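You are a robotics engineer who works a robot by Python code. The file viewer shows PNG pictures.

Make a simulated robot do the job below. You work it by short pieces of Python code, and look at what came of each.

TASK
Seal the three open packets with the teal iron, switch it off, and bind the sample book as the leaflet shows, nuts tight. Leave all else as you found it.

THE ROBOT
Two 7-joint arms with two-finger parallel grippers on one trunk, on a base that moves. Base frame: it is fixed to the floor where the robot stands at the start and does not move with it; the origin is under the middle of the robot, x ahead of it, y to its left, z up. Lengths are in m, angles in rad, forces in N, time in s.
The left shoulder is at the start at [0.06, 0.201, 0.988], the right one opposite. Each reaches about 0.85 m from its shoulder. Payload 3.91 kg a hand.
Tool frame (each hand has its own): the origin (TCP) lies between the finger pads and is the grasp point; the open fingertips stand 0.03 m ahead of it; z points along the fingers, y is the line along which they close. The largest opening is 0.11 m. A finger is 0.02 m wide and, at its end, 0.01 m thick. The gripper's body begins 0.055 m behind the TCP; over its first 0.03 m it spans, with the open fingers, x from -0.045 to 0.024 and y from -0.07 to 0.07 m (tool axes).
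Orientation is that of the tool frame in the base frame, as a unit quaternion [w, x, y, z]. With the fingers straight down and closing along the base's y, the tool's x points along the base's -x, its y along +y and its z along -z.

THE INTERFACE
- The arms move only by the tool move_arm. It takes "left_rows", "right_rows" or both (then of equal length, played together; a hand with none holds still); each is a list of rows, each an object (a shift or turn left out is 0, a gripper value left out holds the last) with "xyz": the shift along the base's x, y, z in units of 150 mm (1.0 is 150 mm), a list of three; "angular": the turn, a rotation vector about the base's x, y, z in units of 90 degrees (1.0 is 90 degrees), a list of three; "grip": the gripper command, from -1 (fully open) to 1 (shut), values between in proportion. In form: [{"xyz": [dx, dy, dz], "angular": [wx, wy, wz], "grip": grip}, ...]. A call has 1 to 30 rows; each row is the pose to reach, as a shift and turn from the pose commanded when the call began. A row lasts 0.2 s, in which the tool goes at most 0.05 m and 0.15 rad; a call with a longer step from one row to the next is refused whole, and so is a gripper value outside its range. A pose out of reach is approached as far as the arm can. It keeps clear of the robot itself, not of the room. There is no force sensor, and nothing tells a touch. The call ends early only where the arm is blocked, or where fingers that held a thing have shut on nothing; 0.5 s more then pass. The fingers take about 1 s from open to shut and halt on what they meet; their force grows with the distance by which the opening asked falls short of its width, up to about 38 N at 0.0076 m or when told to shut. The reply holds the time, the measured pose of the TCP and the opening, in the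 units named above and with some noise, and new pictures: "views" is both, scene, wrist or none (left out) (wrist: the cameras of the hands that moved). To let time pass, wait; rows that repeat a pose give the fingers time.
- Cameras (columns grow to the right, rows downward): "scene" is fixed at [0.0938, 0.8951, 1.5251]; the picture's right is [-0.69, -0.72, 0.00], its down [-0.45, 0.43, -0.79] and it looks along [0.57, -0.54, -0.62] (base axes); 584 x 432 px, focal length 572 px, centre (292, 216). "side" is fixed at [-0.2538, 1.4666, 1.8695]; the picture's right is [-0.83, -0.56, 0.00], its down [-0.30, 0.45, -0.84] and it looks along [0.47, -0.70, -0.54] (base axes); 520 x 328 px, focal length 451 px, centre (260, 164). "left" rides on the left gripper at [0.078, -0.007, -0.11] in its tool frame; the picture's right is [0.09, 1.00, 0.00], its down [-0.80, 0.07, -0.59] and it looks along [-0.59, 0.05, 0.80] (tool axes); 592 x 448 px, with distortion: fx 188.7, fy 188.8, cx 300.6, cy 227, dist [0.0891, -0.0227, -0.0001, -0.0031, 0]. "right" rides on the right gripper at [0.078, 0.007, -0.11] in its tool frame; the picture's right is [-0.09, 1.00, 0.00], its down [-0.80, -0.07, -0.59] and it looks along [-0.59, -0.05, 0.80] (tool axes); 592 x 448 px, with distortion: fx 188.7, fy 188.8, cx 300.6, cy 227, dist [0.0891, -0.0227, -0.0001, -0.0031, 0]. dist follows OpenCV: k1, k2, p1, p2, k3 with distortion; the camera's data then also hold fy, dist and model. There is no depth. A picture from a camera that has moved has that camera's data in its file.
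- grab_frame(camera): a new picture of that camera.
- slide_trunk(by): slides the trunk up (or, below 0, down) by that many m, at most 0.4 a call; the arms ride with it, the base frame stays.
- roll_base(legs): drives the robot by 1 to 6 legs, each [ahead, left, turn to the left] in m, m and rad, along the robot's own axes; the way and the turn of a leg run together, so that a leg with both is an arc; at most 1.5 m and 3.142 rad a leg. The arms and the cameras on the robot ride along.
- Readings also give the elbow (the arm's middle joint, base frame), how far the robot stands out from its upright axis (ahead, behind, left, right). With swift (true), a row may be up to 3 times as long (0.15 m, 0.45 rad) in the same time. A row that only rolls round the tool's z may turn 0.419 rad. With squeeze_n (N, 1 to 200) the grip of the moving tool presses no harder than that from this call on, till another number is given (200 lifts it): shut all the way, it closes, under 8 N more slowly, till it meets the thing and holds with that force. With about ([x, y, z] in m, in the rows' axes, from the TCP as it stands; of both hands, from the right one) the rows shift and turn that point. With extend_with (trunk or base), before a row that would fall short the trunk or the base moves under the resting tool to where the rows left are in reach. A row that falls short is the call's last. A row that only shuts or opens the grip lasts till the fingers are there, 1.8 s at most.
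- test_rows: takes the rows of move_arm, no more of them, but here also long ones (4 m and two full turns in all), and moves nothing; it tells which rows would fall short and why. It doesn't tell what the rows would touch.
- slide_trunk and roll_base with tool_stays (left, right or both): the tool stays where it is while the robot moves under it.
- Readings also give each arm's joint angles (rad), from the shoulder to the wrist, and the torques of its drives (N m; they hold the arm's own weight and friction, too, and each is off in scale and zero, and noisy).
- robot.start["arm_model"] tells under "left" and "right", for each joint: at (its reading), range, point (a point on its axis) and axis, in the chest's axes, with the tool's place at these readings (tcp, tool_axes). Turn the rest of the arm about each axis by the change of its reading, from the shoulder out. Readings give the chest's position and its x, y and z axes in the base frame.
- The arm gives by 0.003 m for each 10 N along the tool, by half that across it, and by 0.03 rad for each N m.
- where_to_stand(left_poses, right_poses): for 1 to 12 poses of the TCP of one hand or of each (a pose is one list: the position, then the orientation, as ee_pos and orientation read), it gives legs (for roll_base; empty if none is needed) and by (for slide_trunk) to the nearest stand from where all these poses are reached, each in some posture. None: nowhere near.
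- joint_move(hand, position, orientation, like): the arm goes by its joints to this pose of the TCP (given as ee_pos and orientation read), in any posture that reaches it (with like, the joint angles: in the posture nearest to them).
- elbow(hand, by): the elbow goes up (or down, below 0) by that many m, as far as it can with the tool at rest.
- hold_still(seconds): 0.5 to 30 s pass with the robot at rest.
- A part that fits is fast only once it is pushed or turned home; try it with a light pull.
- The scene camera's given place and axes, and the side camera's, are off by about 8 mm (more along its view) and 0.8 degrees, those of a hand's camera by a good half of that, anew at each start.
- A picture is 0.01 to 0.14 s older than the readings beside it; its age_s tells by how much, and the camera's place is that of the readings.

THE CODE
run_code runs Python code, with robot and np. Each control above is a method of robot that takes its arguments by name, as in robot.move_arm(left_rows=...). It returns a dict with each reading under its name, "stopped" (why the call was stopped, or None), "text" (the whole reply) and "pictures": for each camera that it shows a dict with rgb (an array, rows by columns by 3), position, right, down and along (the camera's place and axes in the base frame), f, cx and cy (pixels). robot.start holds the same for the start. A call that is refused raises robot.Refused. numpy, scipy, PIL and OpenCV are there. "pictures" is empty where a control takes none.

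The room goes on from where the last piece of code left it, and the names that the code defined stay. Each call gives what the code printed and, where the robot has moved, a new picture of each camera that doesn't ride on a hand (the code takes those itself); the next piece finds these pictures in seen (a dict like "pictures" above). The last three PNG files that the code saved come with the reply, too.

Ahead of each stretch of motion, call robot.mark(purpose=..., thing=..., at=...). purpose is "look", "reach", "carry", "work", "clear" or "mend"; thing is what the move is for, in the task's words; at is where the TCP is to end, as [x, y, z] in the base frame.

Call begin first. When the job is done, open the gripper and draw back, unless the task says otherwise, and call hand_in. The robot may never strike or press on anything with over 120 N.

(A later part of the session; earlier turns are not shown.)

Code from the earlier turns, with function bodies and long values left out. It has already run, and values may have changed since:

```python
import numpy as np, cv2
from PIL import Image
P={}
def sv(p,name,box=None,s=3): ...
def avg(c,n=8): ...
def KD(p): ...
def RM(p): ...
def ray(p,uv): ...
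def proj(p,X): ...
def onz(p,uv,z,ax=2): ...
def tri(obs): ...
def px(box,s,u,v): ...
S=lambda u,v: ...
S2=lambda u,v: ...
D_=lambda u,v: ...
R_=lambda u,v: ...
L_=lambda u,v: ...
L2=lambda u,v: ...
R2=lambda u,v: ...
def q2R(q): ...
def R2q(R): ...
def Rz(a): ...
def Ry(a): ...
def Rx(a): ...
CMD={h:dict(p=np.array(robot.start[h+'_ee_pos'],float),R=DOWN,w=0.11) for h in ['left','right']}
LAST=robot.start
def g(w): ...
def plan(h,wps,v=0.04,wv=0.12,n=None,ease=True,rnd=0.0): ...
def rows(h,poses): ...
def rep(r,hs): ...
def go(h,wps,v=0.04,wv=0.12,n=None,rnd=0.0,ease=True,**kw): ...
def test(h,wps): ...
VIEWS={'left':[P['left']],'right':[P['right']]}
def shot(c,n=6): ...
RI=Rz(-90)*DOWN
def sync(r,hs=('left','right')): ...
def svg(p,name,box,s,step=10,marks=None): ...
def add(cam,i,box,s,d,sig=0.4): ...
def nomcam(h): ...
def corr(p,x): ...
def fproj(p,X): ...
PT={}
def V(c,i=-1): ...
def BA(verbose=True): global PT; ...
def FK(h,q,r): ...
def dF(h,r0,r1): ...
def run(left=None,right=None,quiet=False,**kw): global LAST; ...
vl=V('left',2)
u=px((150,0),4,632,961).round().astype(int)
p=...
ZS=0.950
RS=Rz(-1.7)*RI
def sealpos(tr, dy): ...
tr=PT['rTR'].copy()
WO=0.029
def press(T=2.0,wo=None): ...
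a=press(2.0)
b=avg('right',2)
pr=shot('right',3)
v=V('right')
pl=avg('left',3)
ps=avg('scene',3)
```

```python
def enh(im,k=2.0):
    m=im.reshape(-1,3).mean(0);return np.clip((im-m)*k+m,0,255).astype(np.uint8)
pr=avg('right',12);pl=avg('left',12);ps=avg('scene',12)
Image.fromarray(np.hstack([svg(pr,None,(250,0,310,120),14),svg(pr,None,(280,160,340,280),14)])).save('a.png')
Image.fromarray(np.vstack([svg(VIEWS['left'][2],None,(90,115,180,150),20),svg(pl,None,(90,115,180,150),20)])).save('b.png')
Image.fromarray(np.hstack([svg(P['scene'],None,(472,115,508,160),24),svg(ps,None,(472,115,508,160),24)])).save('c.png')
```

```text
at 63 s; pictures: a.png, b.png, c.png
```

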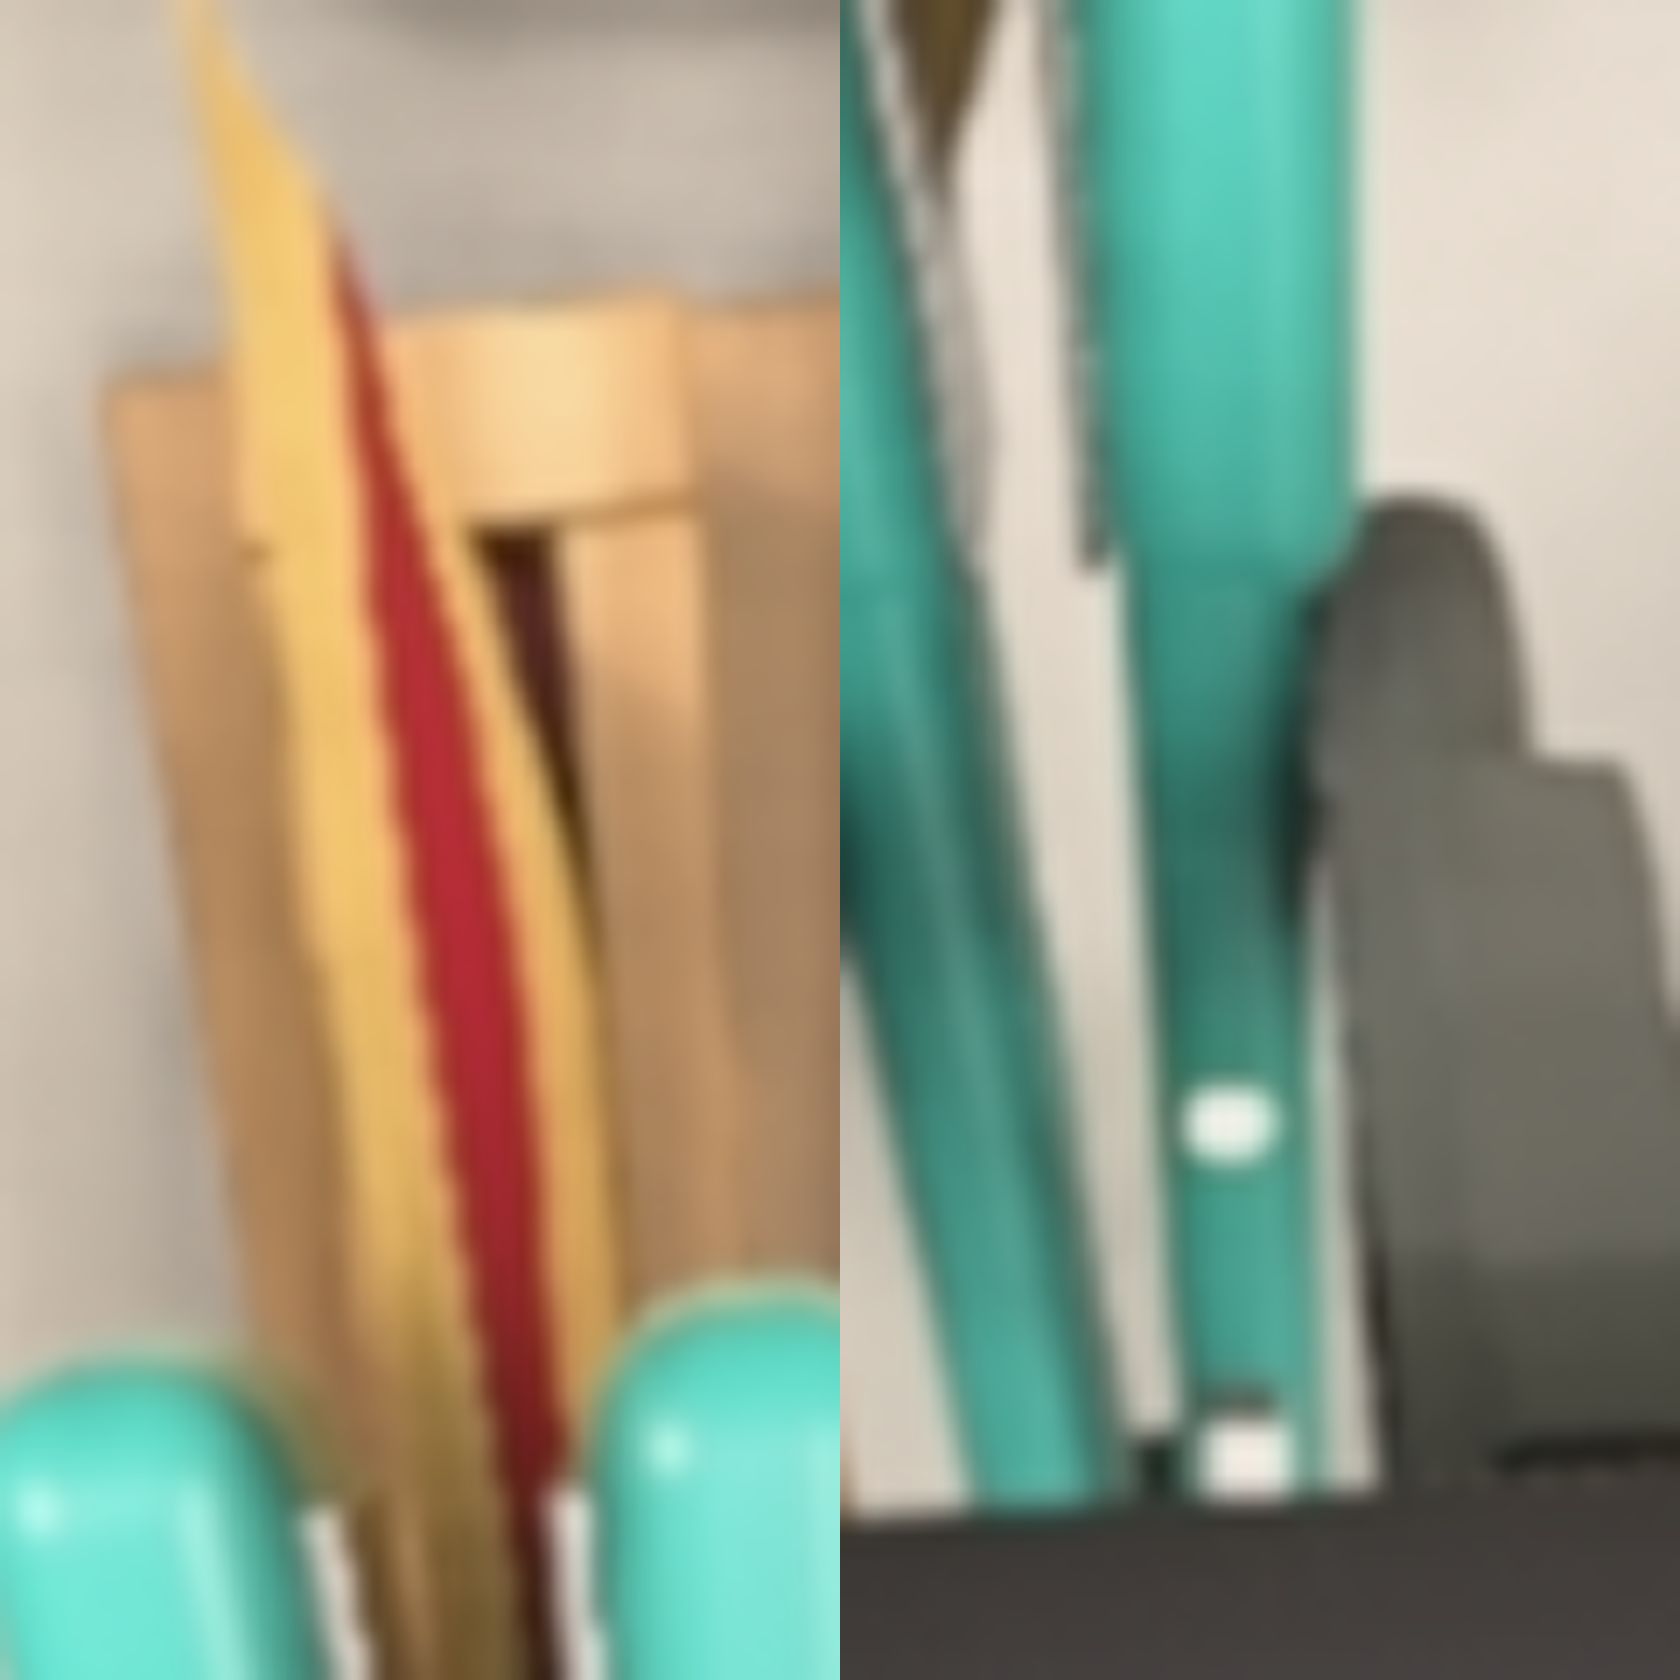

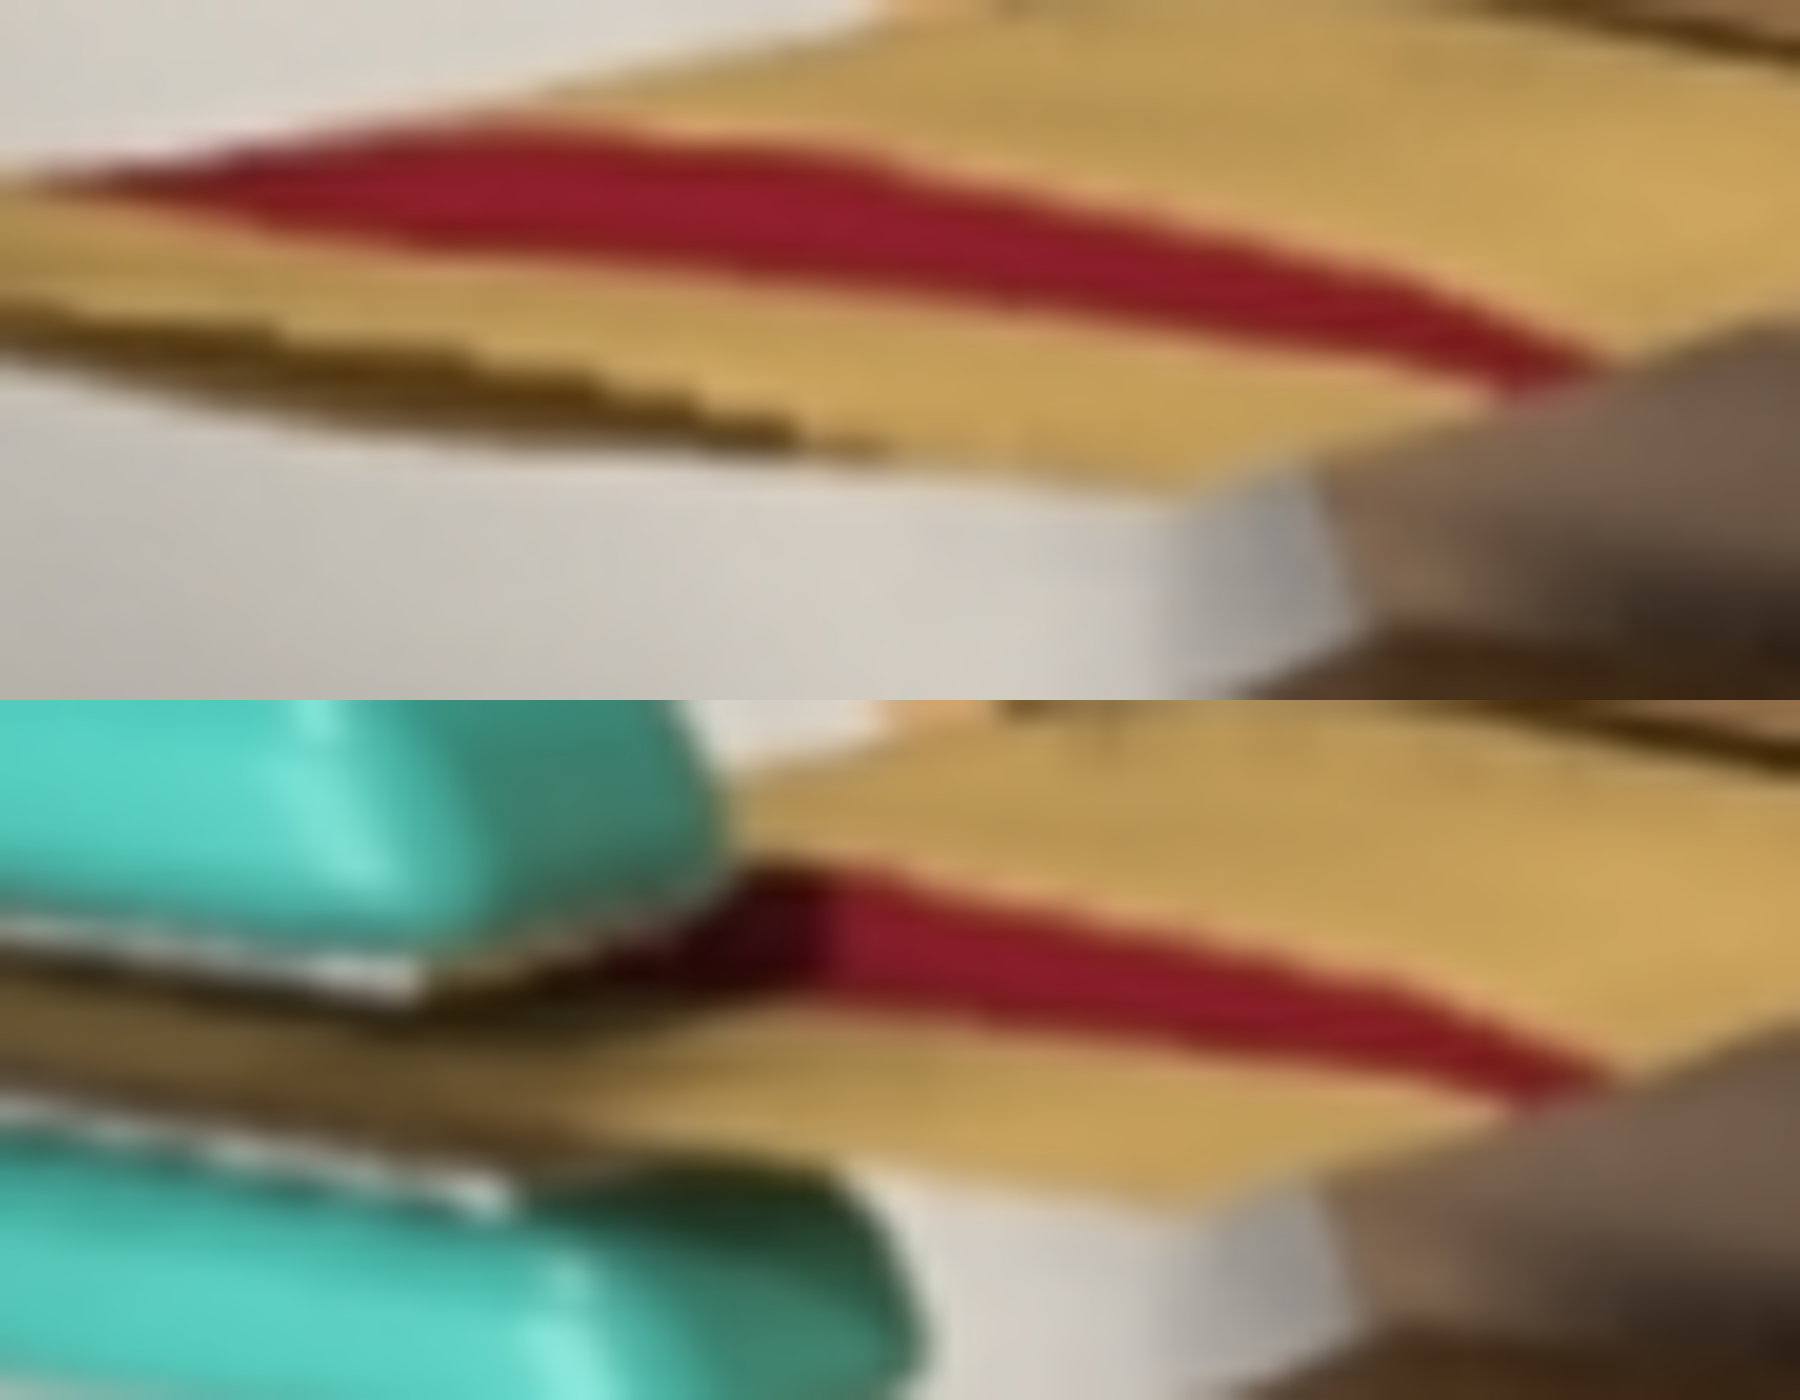

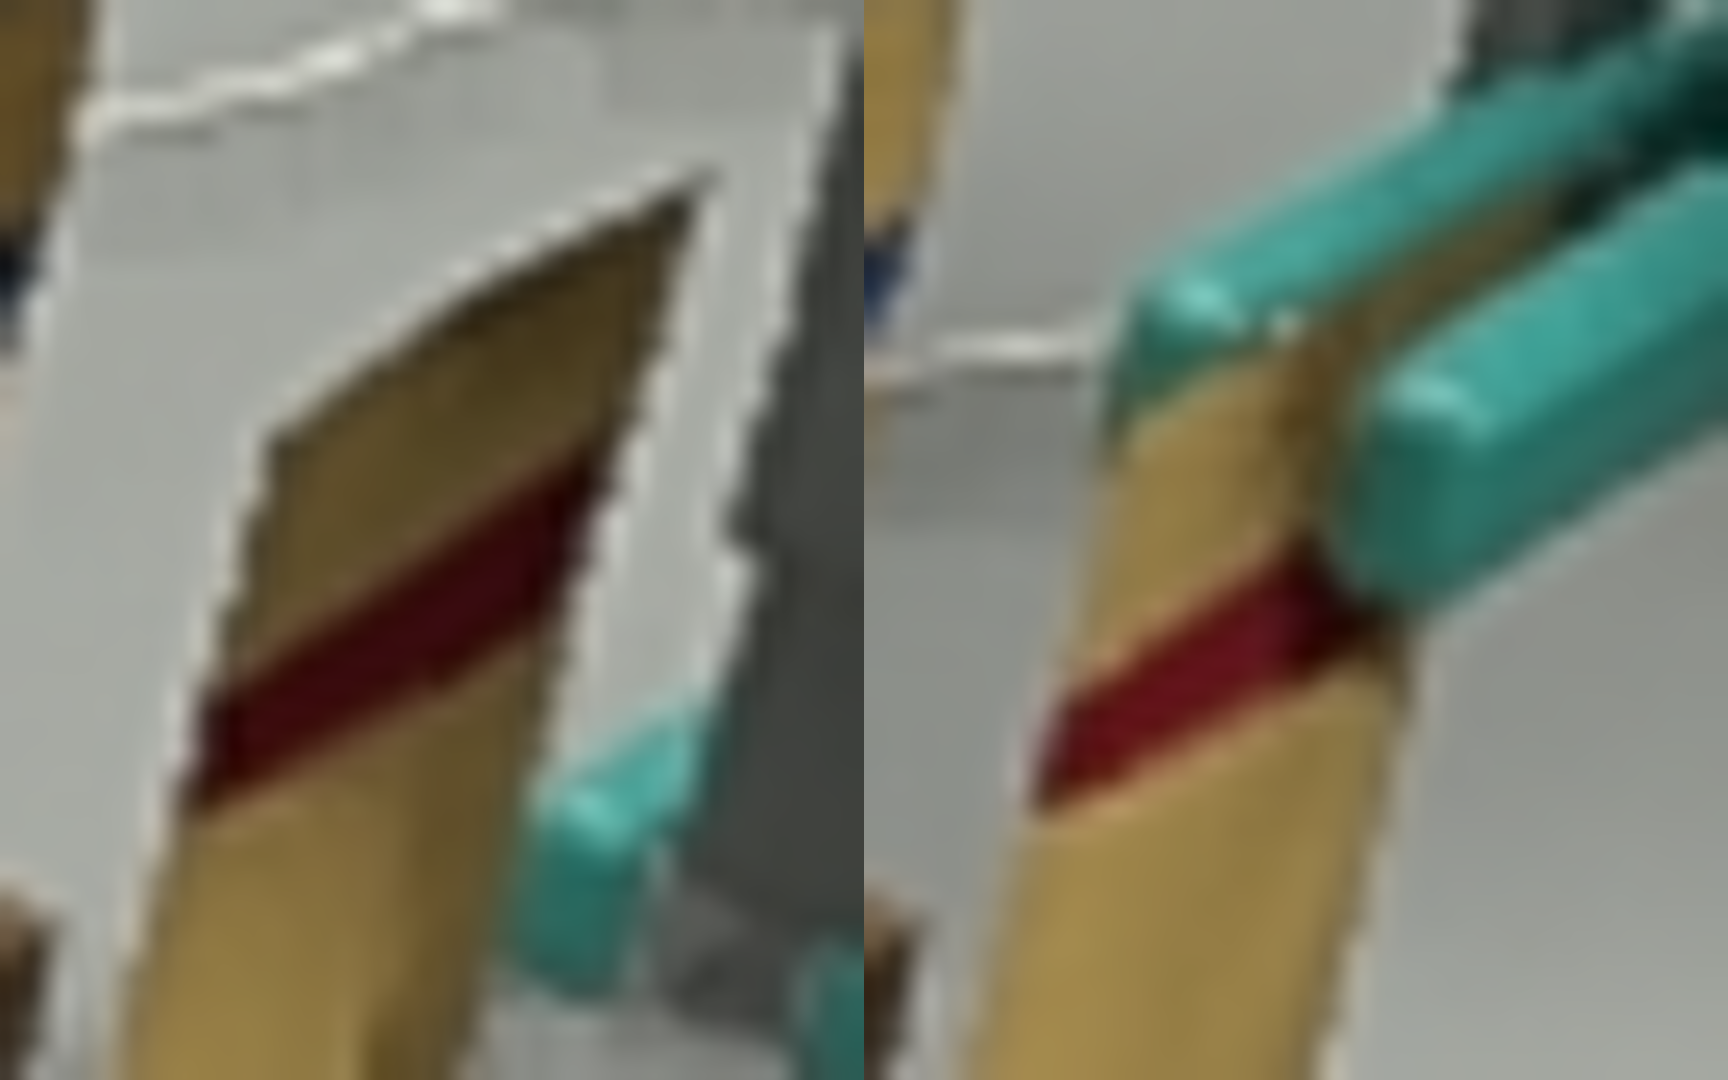

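```python
WO=0.0305
robot.mark(purpose='work',thing='seal the red packet with the teal iron',at=sealpos(tr,-0.021).tolist())
a=press(2.0)
add('right',14,(150,0),4,dict(bTL=(997,445),bTR=(905,892),oTR=(1278,875),oTL=(1538,382),rkNL=(472,354,.7),sNL=(507,378),lNR=(398,133),lFR=(1060,82)),0.4)
add('scene',0,(380,70),8,dict(oTL=(442,340)))
BA(['rTL','rTR','bTL','bTR','oTR','oTL'])
tb=PT['bTR'].copy()
robot.mark(purpose='carry',thing='teal iron to the blue packet',at=sealpos(tb,-0.066).tolist())
r=go('right',[(sealpos(tr,-0.072),RS),((sealpos(tr,-0.076)+sealpos(tb,-0.076))/2,RS),(sealpos(tb,-0.069),RS)],v=0.02,rnd=0.3)
pr=shot('right',6);v=V('right');pl=avg('left',8);ps=avg('scene',8)
svg(pr,'b.png',(80,0,480,200),4)
Image.fromarray(np.vstack([svg(pl,None,(40,95,200,205),9),svg(ps,None,(440,105,520,160),18)])).save('c.png')
```

```text
closed at 64.0 0.023 open at 66.8 0.0311 [0.5639, -0.196, 0.9496]
screws,tips [ 0.0236  0.0459  0.0252 -0.0678  0.0096  0.0561  0.0268]
left [-0.0063 -0.0032 -0.0019  0.0037  0.0007  0.0047] +- [0.0021 0.0016 0.0013 0.0002 0.001  0.0015]
right [-0.0017  0.0061  0.0056  0.0048 -0.002  -0.0015] +- [0.0019 0.0017 0.0014 0.0004 0.001  0.0016]
scene [ 0.0034 -0.0064 -0.0004 -0.0099 -0.0064 -0.0091] +- [0.0029 0.0024 0.0017 0.0029 0.0036 0.0039]
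side [ 0.0009 -0.0048  0.0013 -0.0037  0.0007  0.0009] +- [0.0036 0.0037 0.005  0.0072 0.007  0.0069]
{('left', 0): 0.23, ('left', 1): 0.28, ('right', 0): 0.43, ('right', 1): 0.3, ('right', 2): 0.15, ('right', 3): 0.16, ('right', 13): 0.4, ('right', 14): 0.25, ('scene', 0): 0.27, ('side', 0): 0.31, 'left': 0.23, 'right': 0.22}
  out ('right', 0) wc [-1.1574  1.1228]
  out ('right', 1) rTR [-1.566  -0.3347]
  out ('right', 13) rTR [-0.3818 -1.1568]
  out ('scene', 0) lNL [0.4527 1.2256]
rTL [ 0.5648 -0.0901  0.9443] [0.0005 0.0005 0.0019]
rTR [ 0.5629 -0.1594  0.9442] [0.0005 0.0007 0.0019]
bTL [ 0.625  -0.0911  0.9457] [0.0005 0.0006 0.0019]
bTR [ 0.6233 -0.1604  0.9447] [0.0005 0.0006 0.0019]
oTR [ 0.684  -0.1625  0.9454] [0.0007 0.0007 0.0019]
oTL [ 0.6852 -0.0933  0.9457] [0.0011 0.0006 0.0021]
t 68.6 stopped None
right cmd [ 0.6207 -0.2459  0.95  ] meas [ 0.6222 -0.2453  0.9499] rot err [-0.0028  0.0029 -0.0014] w 0.0311
   q [-0.058  0.417 -0.178  1.552 -0.305  1.159  1.621] tau [ -5.28 -11.74   2.36  -5.82  -0.02  -0.03   0.04]
right view 16 [ 0.6316 -0.1668  1.0607]
at 69 s; pictures: scene, side, b.png, c.png
```

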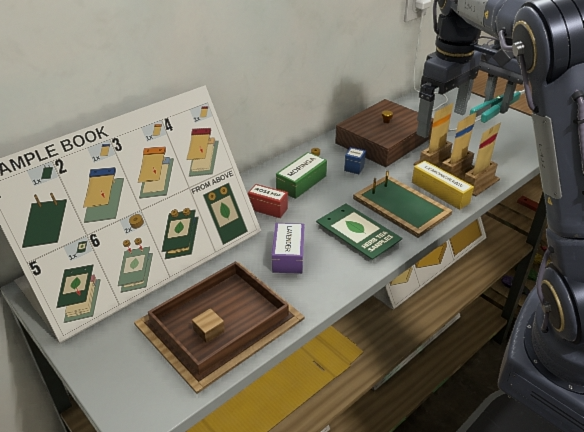

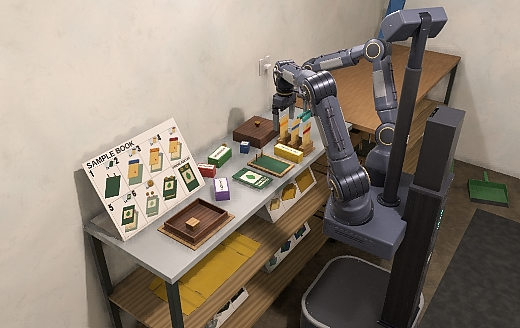

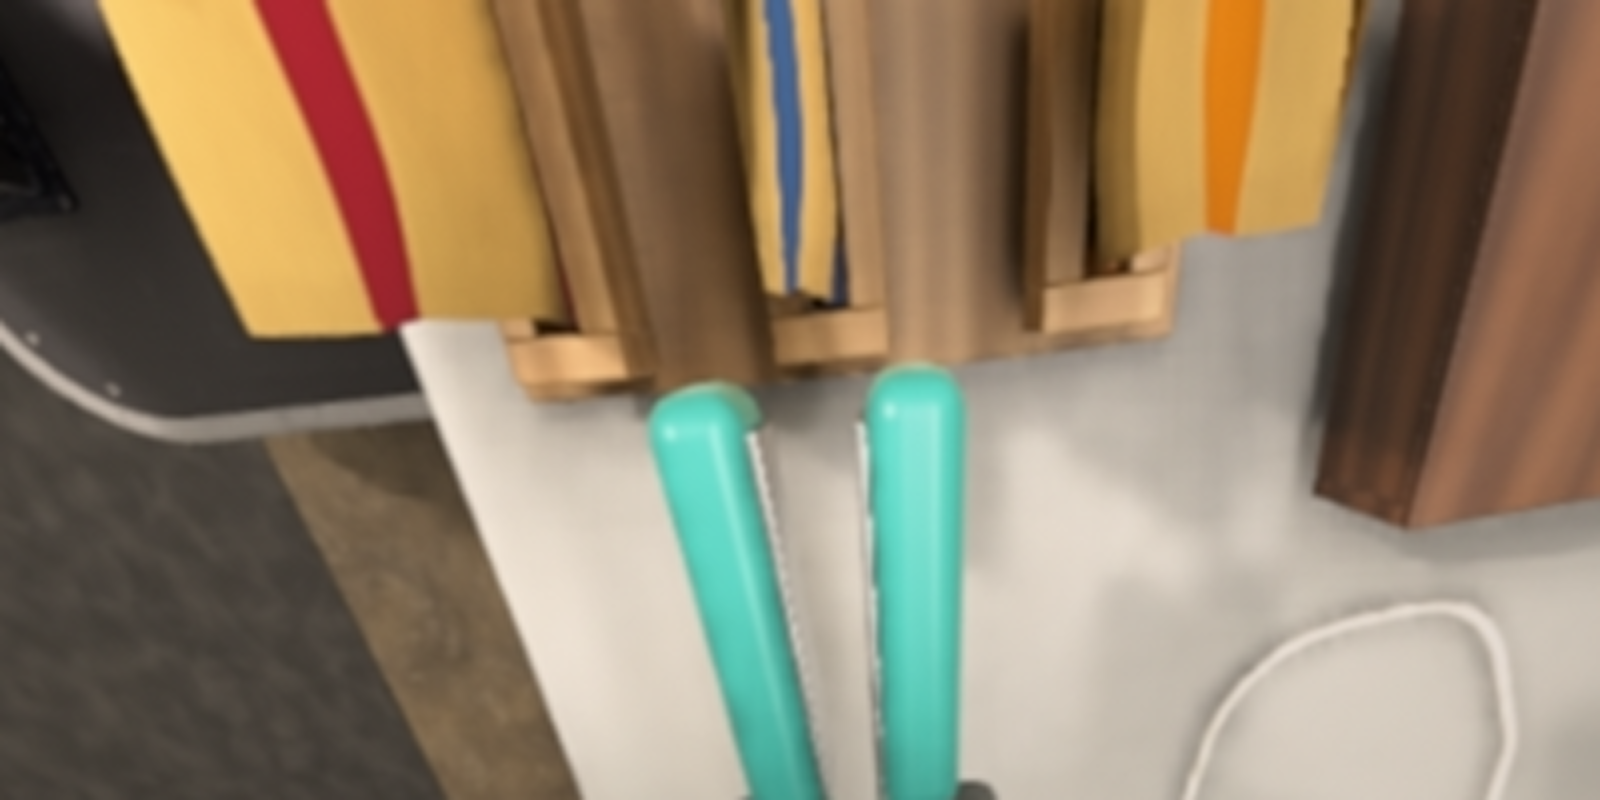

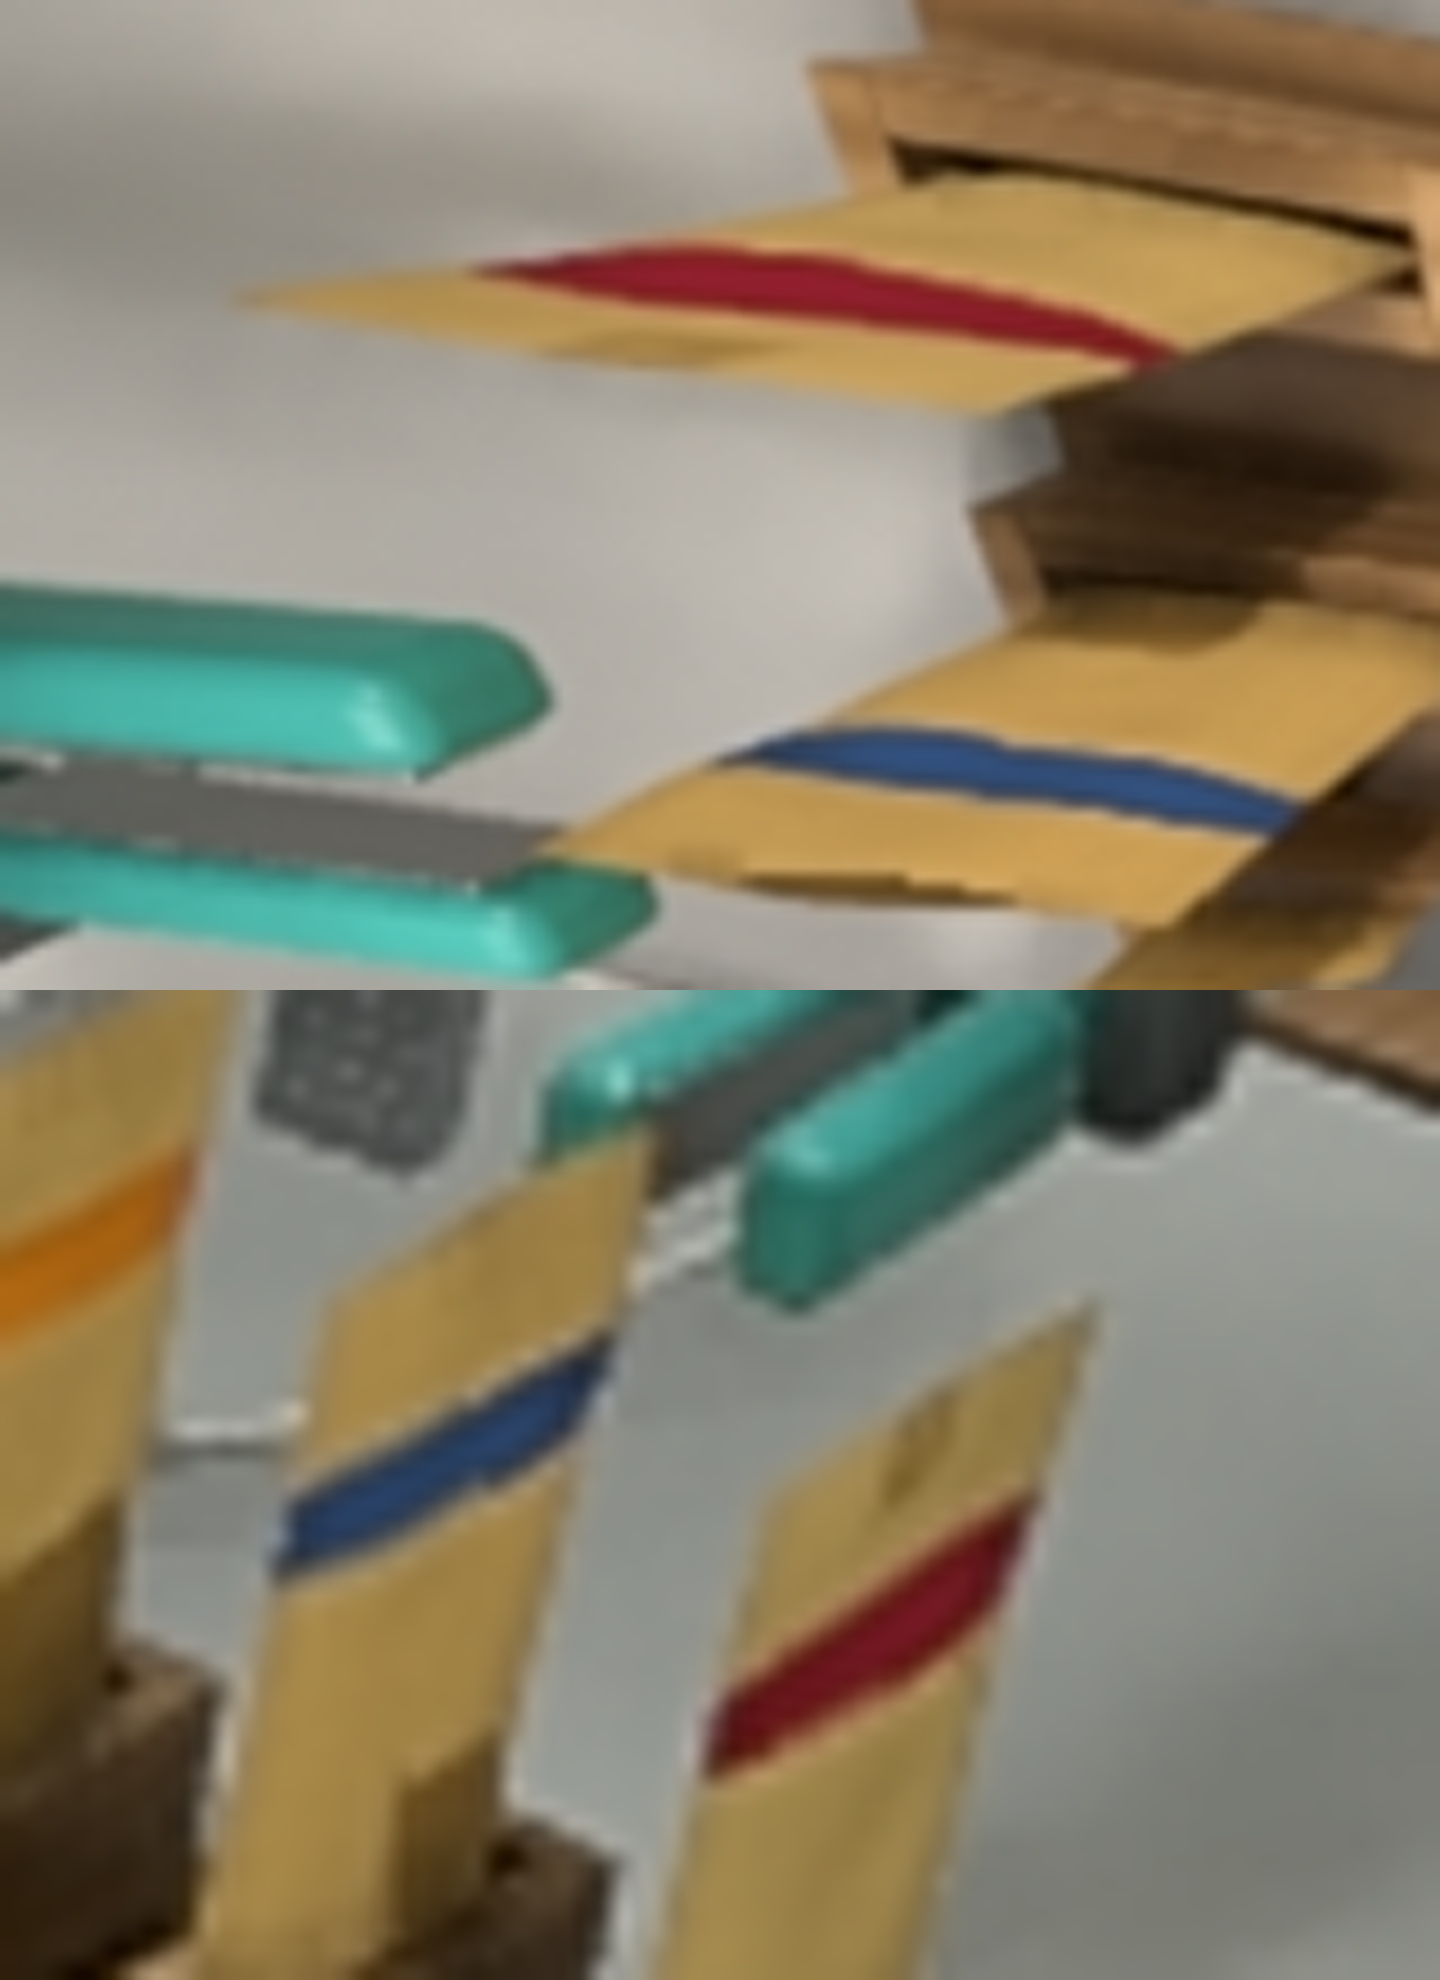

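```python
WO=0.0297
OFF=np.array([-0.001,0,0.0005])
robot.mark(purpose='carry',thing='teal iron to the blue packet',at=sealpos(tb,0.021).tolist())
r=go('right',[(sealpos(tb,-0.05)+OFF,RS),(sealpos(tb,0.021)+OFF,RS)],v=0.018)
pr=shot('right',10);v=V('right')
svg(pr,'a.png',(80,60,440,260),5)
svg(pr,'b.png',(130,110,250,250),12)
```

```text
t 71.0 stopped None
right cmd [ 0.6224 -0.1559  0.9505] meas [ 0.6237 -0.156   0.9502] rot err [-0.0042  0.0015 -0.0014] w 0.0311
   q [-0.23   0.463 -0.147  1.588 -0.316  1.148  1.84 ] tau [ -4.67 -11.19   2.12  -6.4    0.08  -0.02  -0.04]
right view 17 [ 0.6327 -0.0786  1.0601]
at 71 s; pictures: scene, side, a.png, b.png
```

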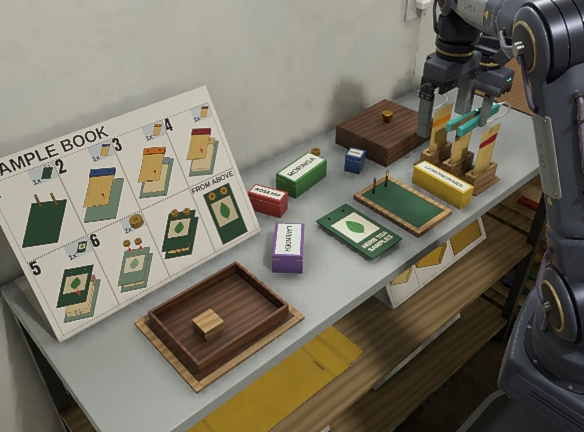

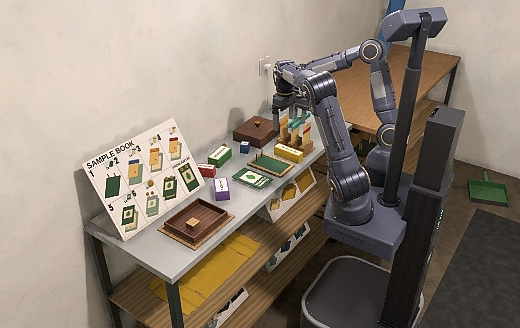

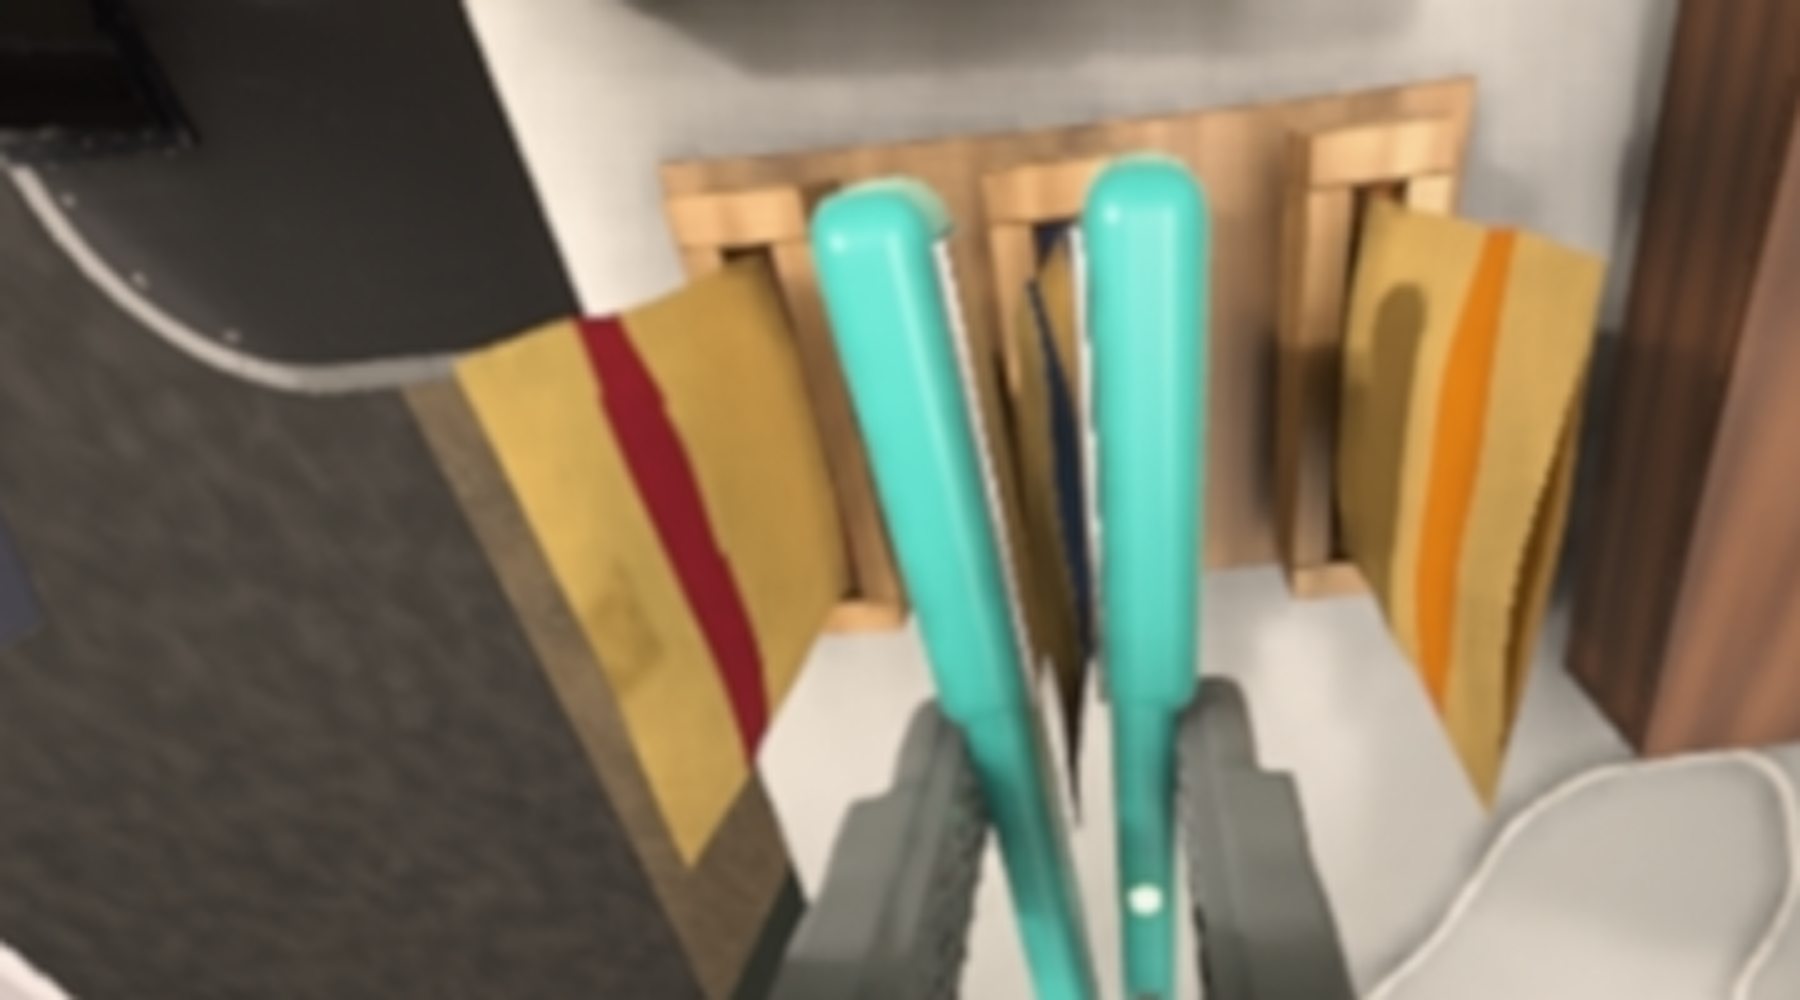

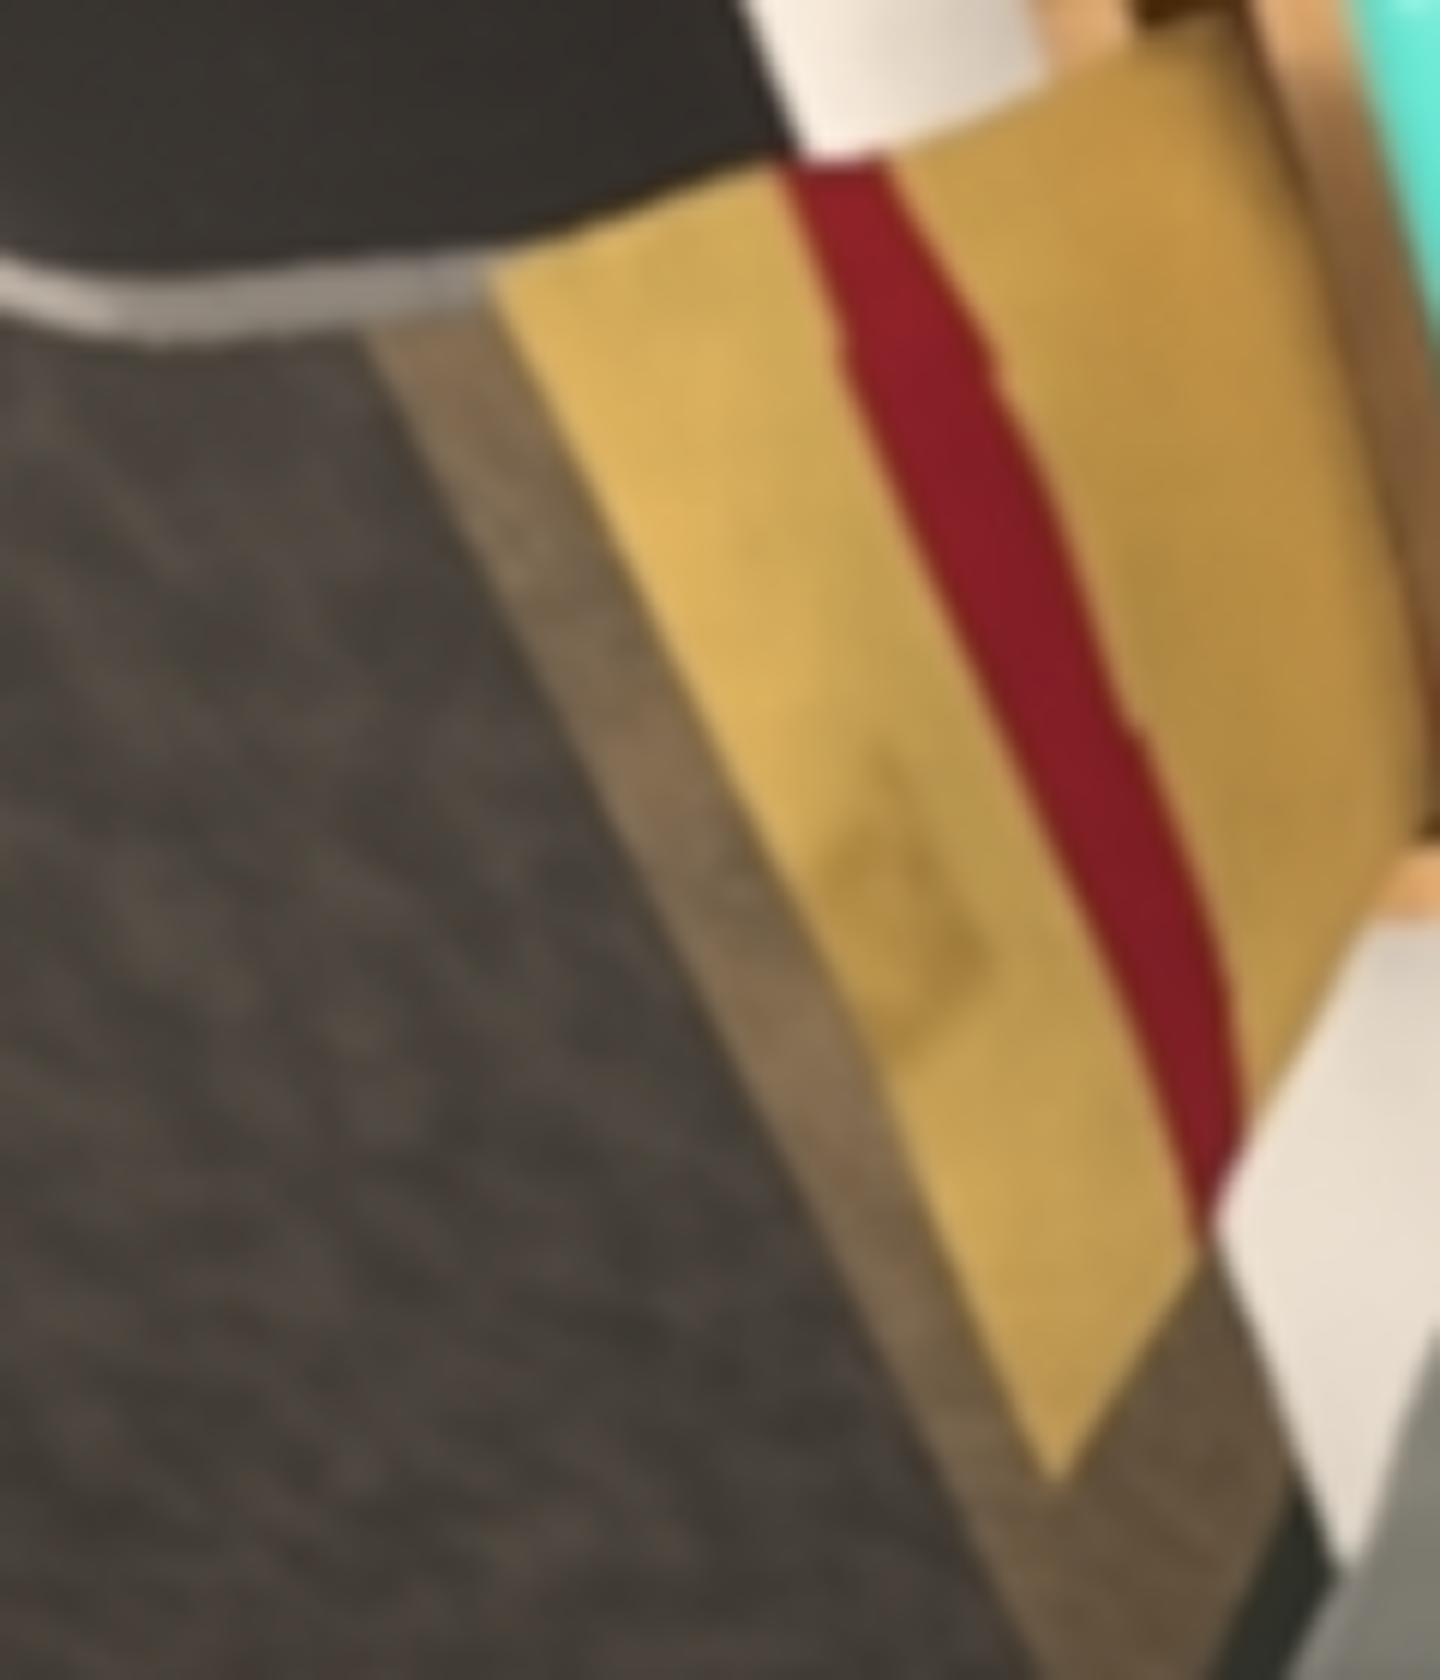

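```python
def unwarp(v,img,O,U,W,ur,wr,res=0.00008):
    us=np.arange(ur[0],ur[1],res);ws=np.arange(wr[0],wr[1],res);uu,ww=np.meshgrid(us,ws)
    X=np.array(O)+uu.reshape(-1,1)*np.array(U)+ww.reshape(-1,1)*np.array(W)
    m=fproj(v,X).astype(np.float32).reshape(uu.shape+(2,))
    return cv2.remap(np.asarray(img['rgb']),m[...,0],m[...,1],cv2.INTER_CUBIC)
c1=onz(v,px((130,110),12,487,277),0.9445);c2=onz(v,px((130,110),12,1055,1495),0.9445);print(c1,c2)
U=(c2-c1)/np.linalg.norm(c2-c1)
ims=[unwarp(v,pr,c1,U,[0,0,-1],(-0.005,0.075),(-0.005,0.032),0.00006),unwarp(V('left',2),pl,c1,U,[0,0,-1],(-0.005,0.075),(-0.005,0.032),0.00006),unwarp(V('scene',0),ps,c1,U,[0,0,-1],(-0.005,0.075),(-0.005,0.032),0.00006)]
def enh2(im,k=3):
    m=np.median(im[150:400,200:1100].reshape(-1,3),0);return np.clip((im-m)*k+m*0.9,0,255).astype(np.uint8)
Image.fromarray(np.vstack([enh2(i) for i in ims])).save('a.png')
```

```text
[ 0.5641 -0.0911  0.9445] [ 0.5618 -0.1614  0.9445]
at 71 s; pictures: a.png
```

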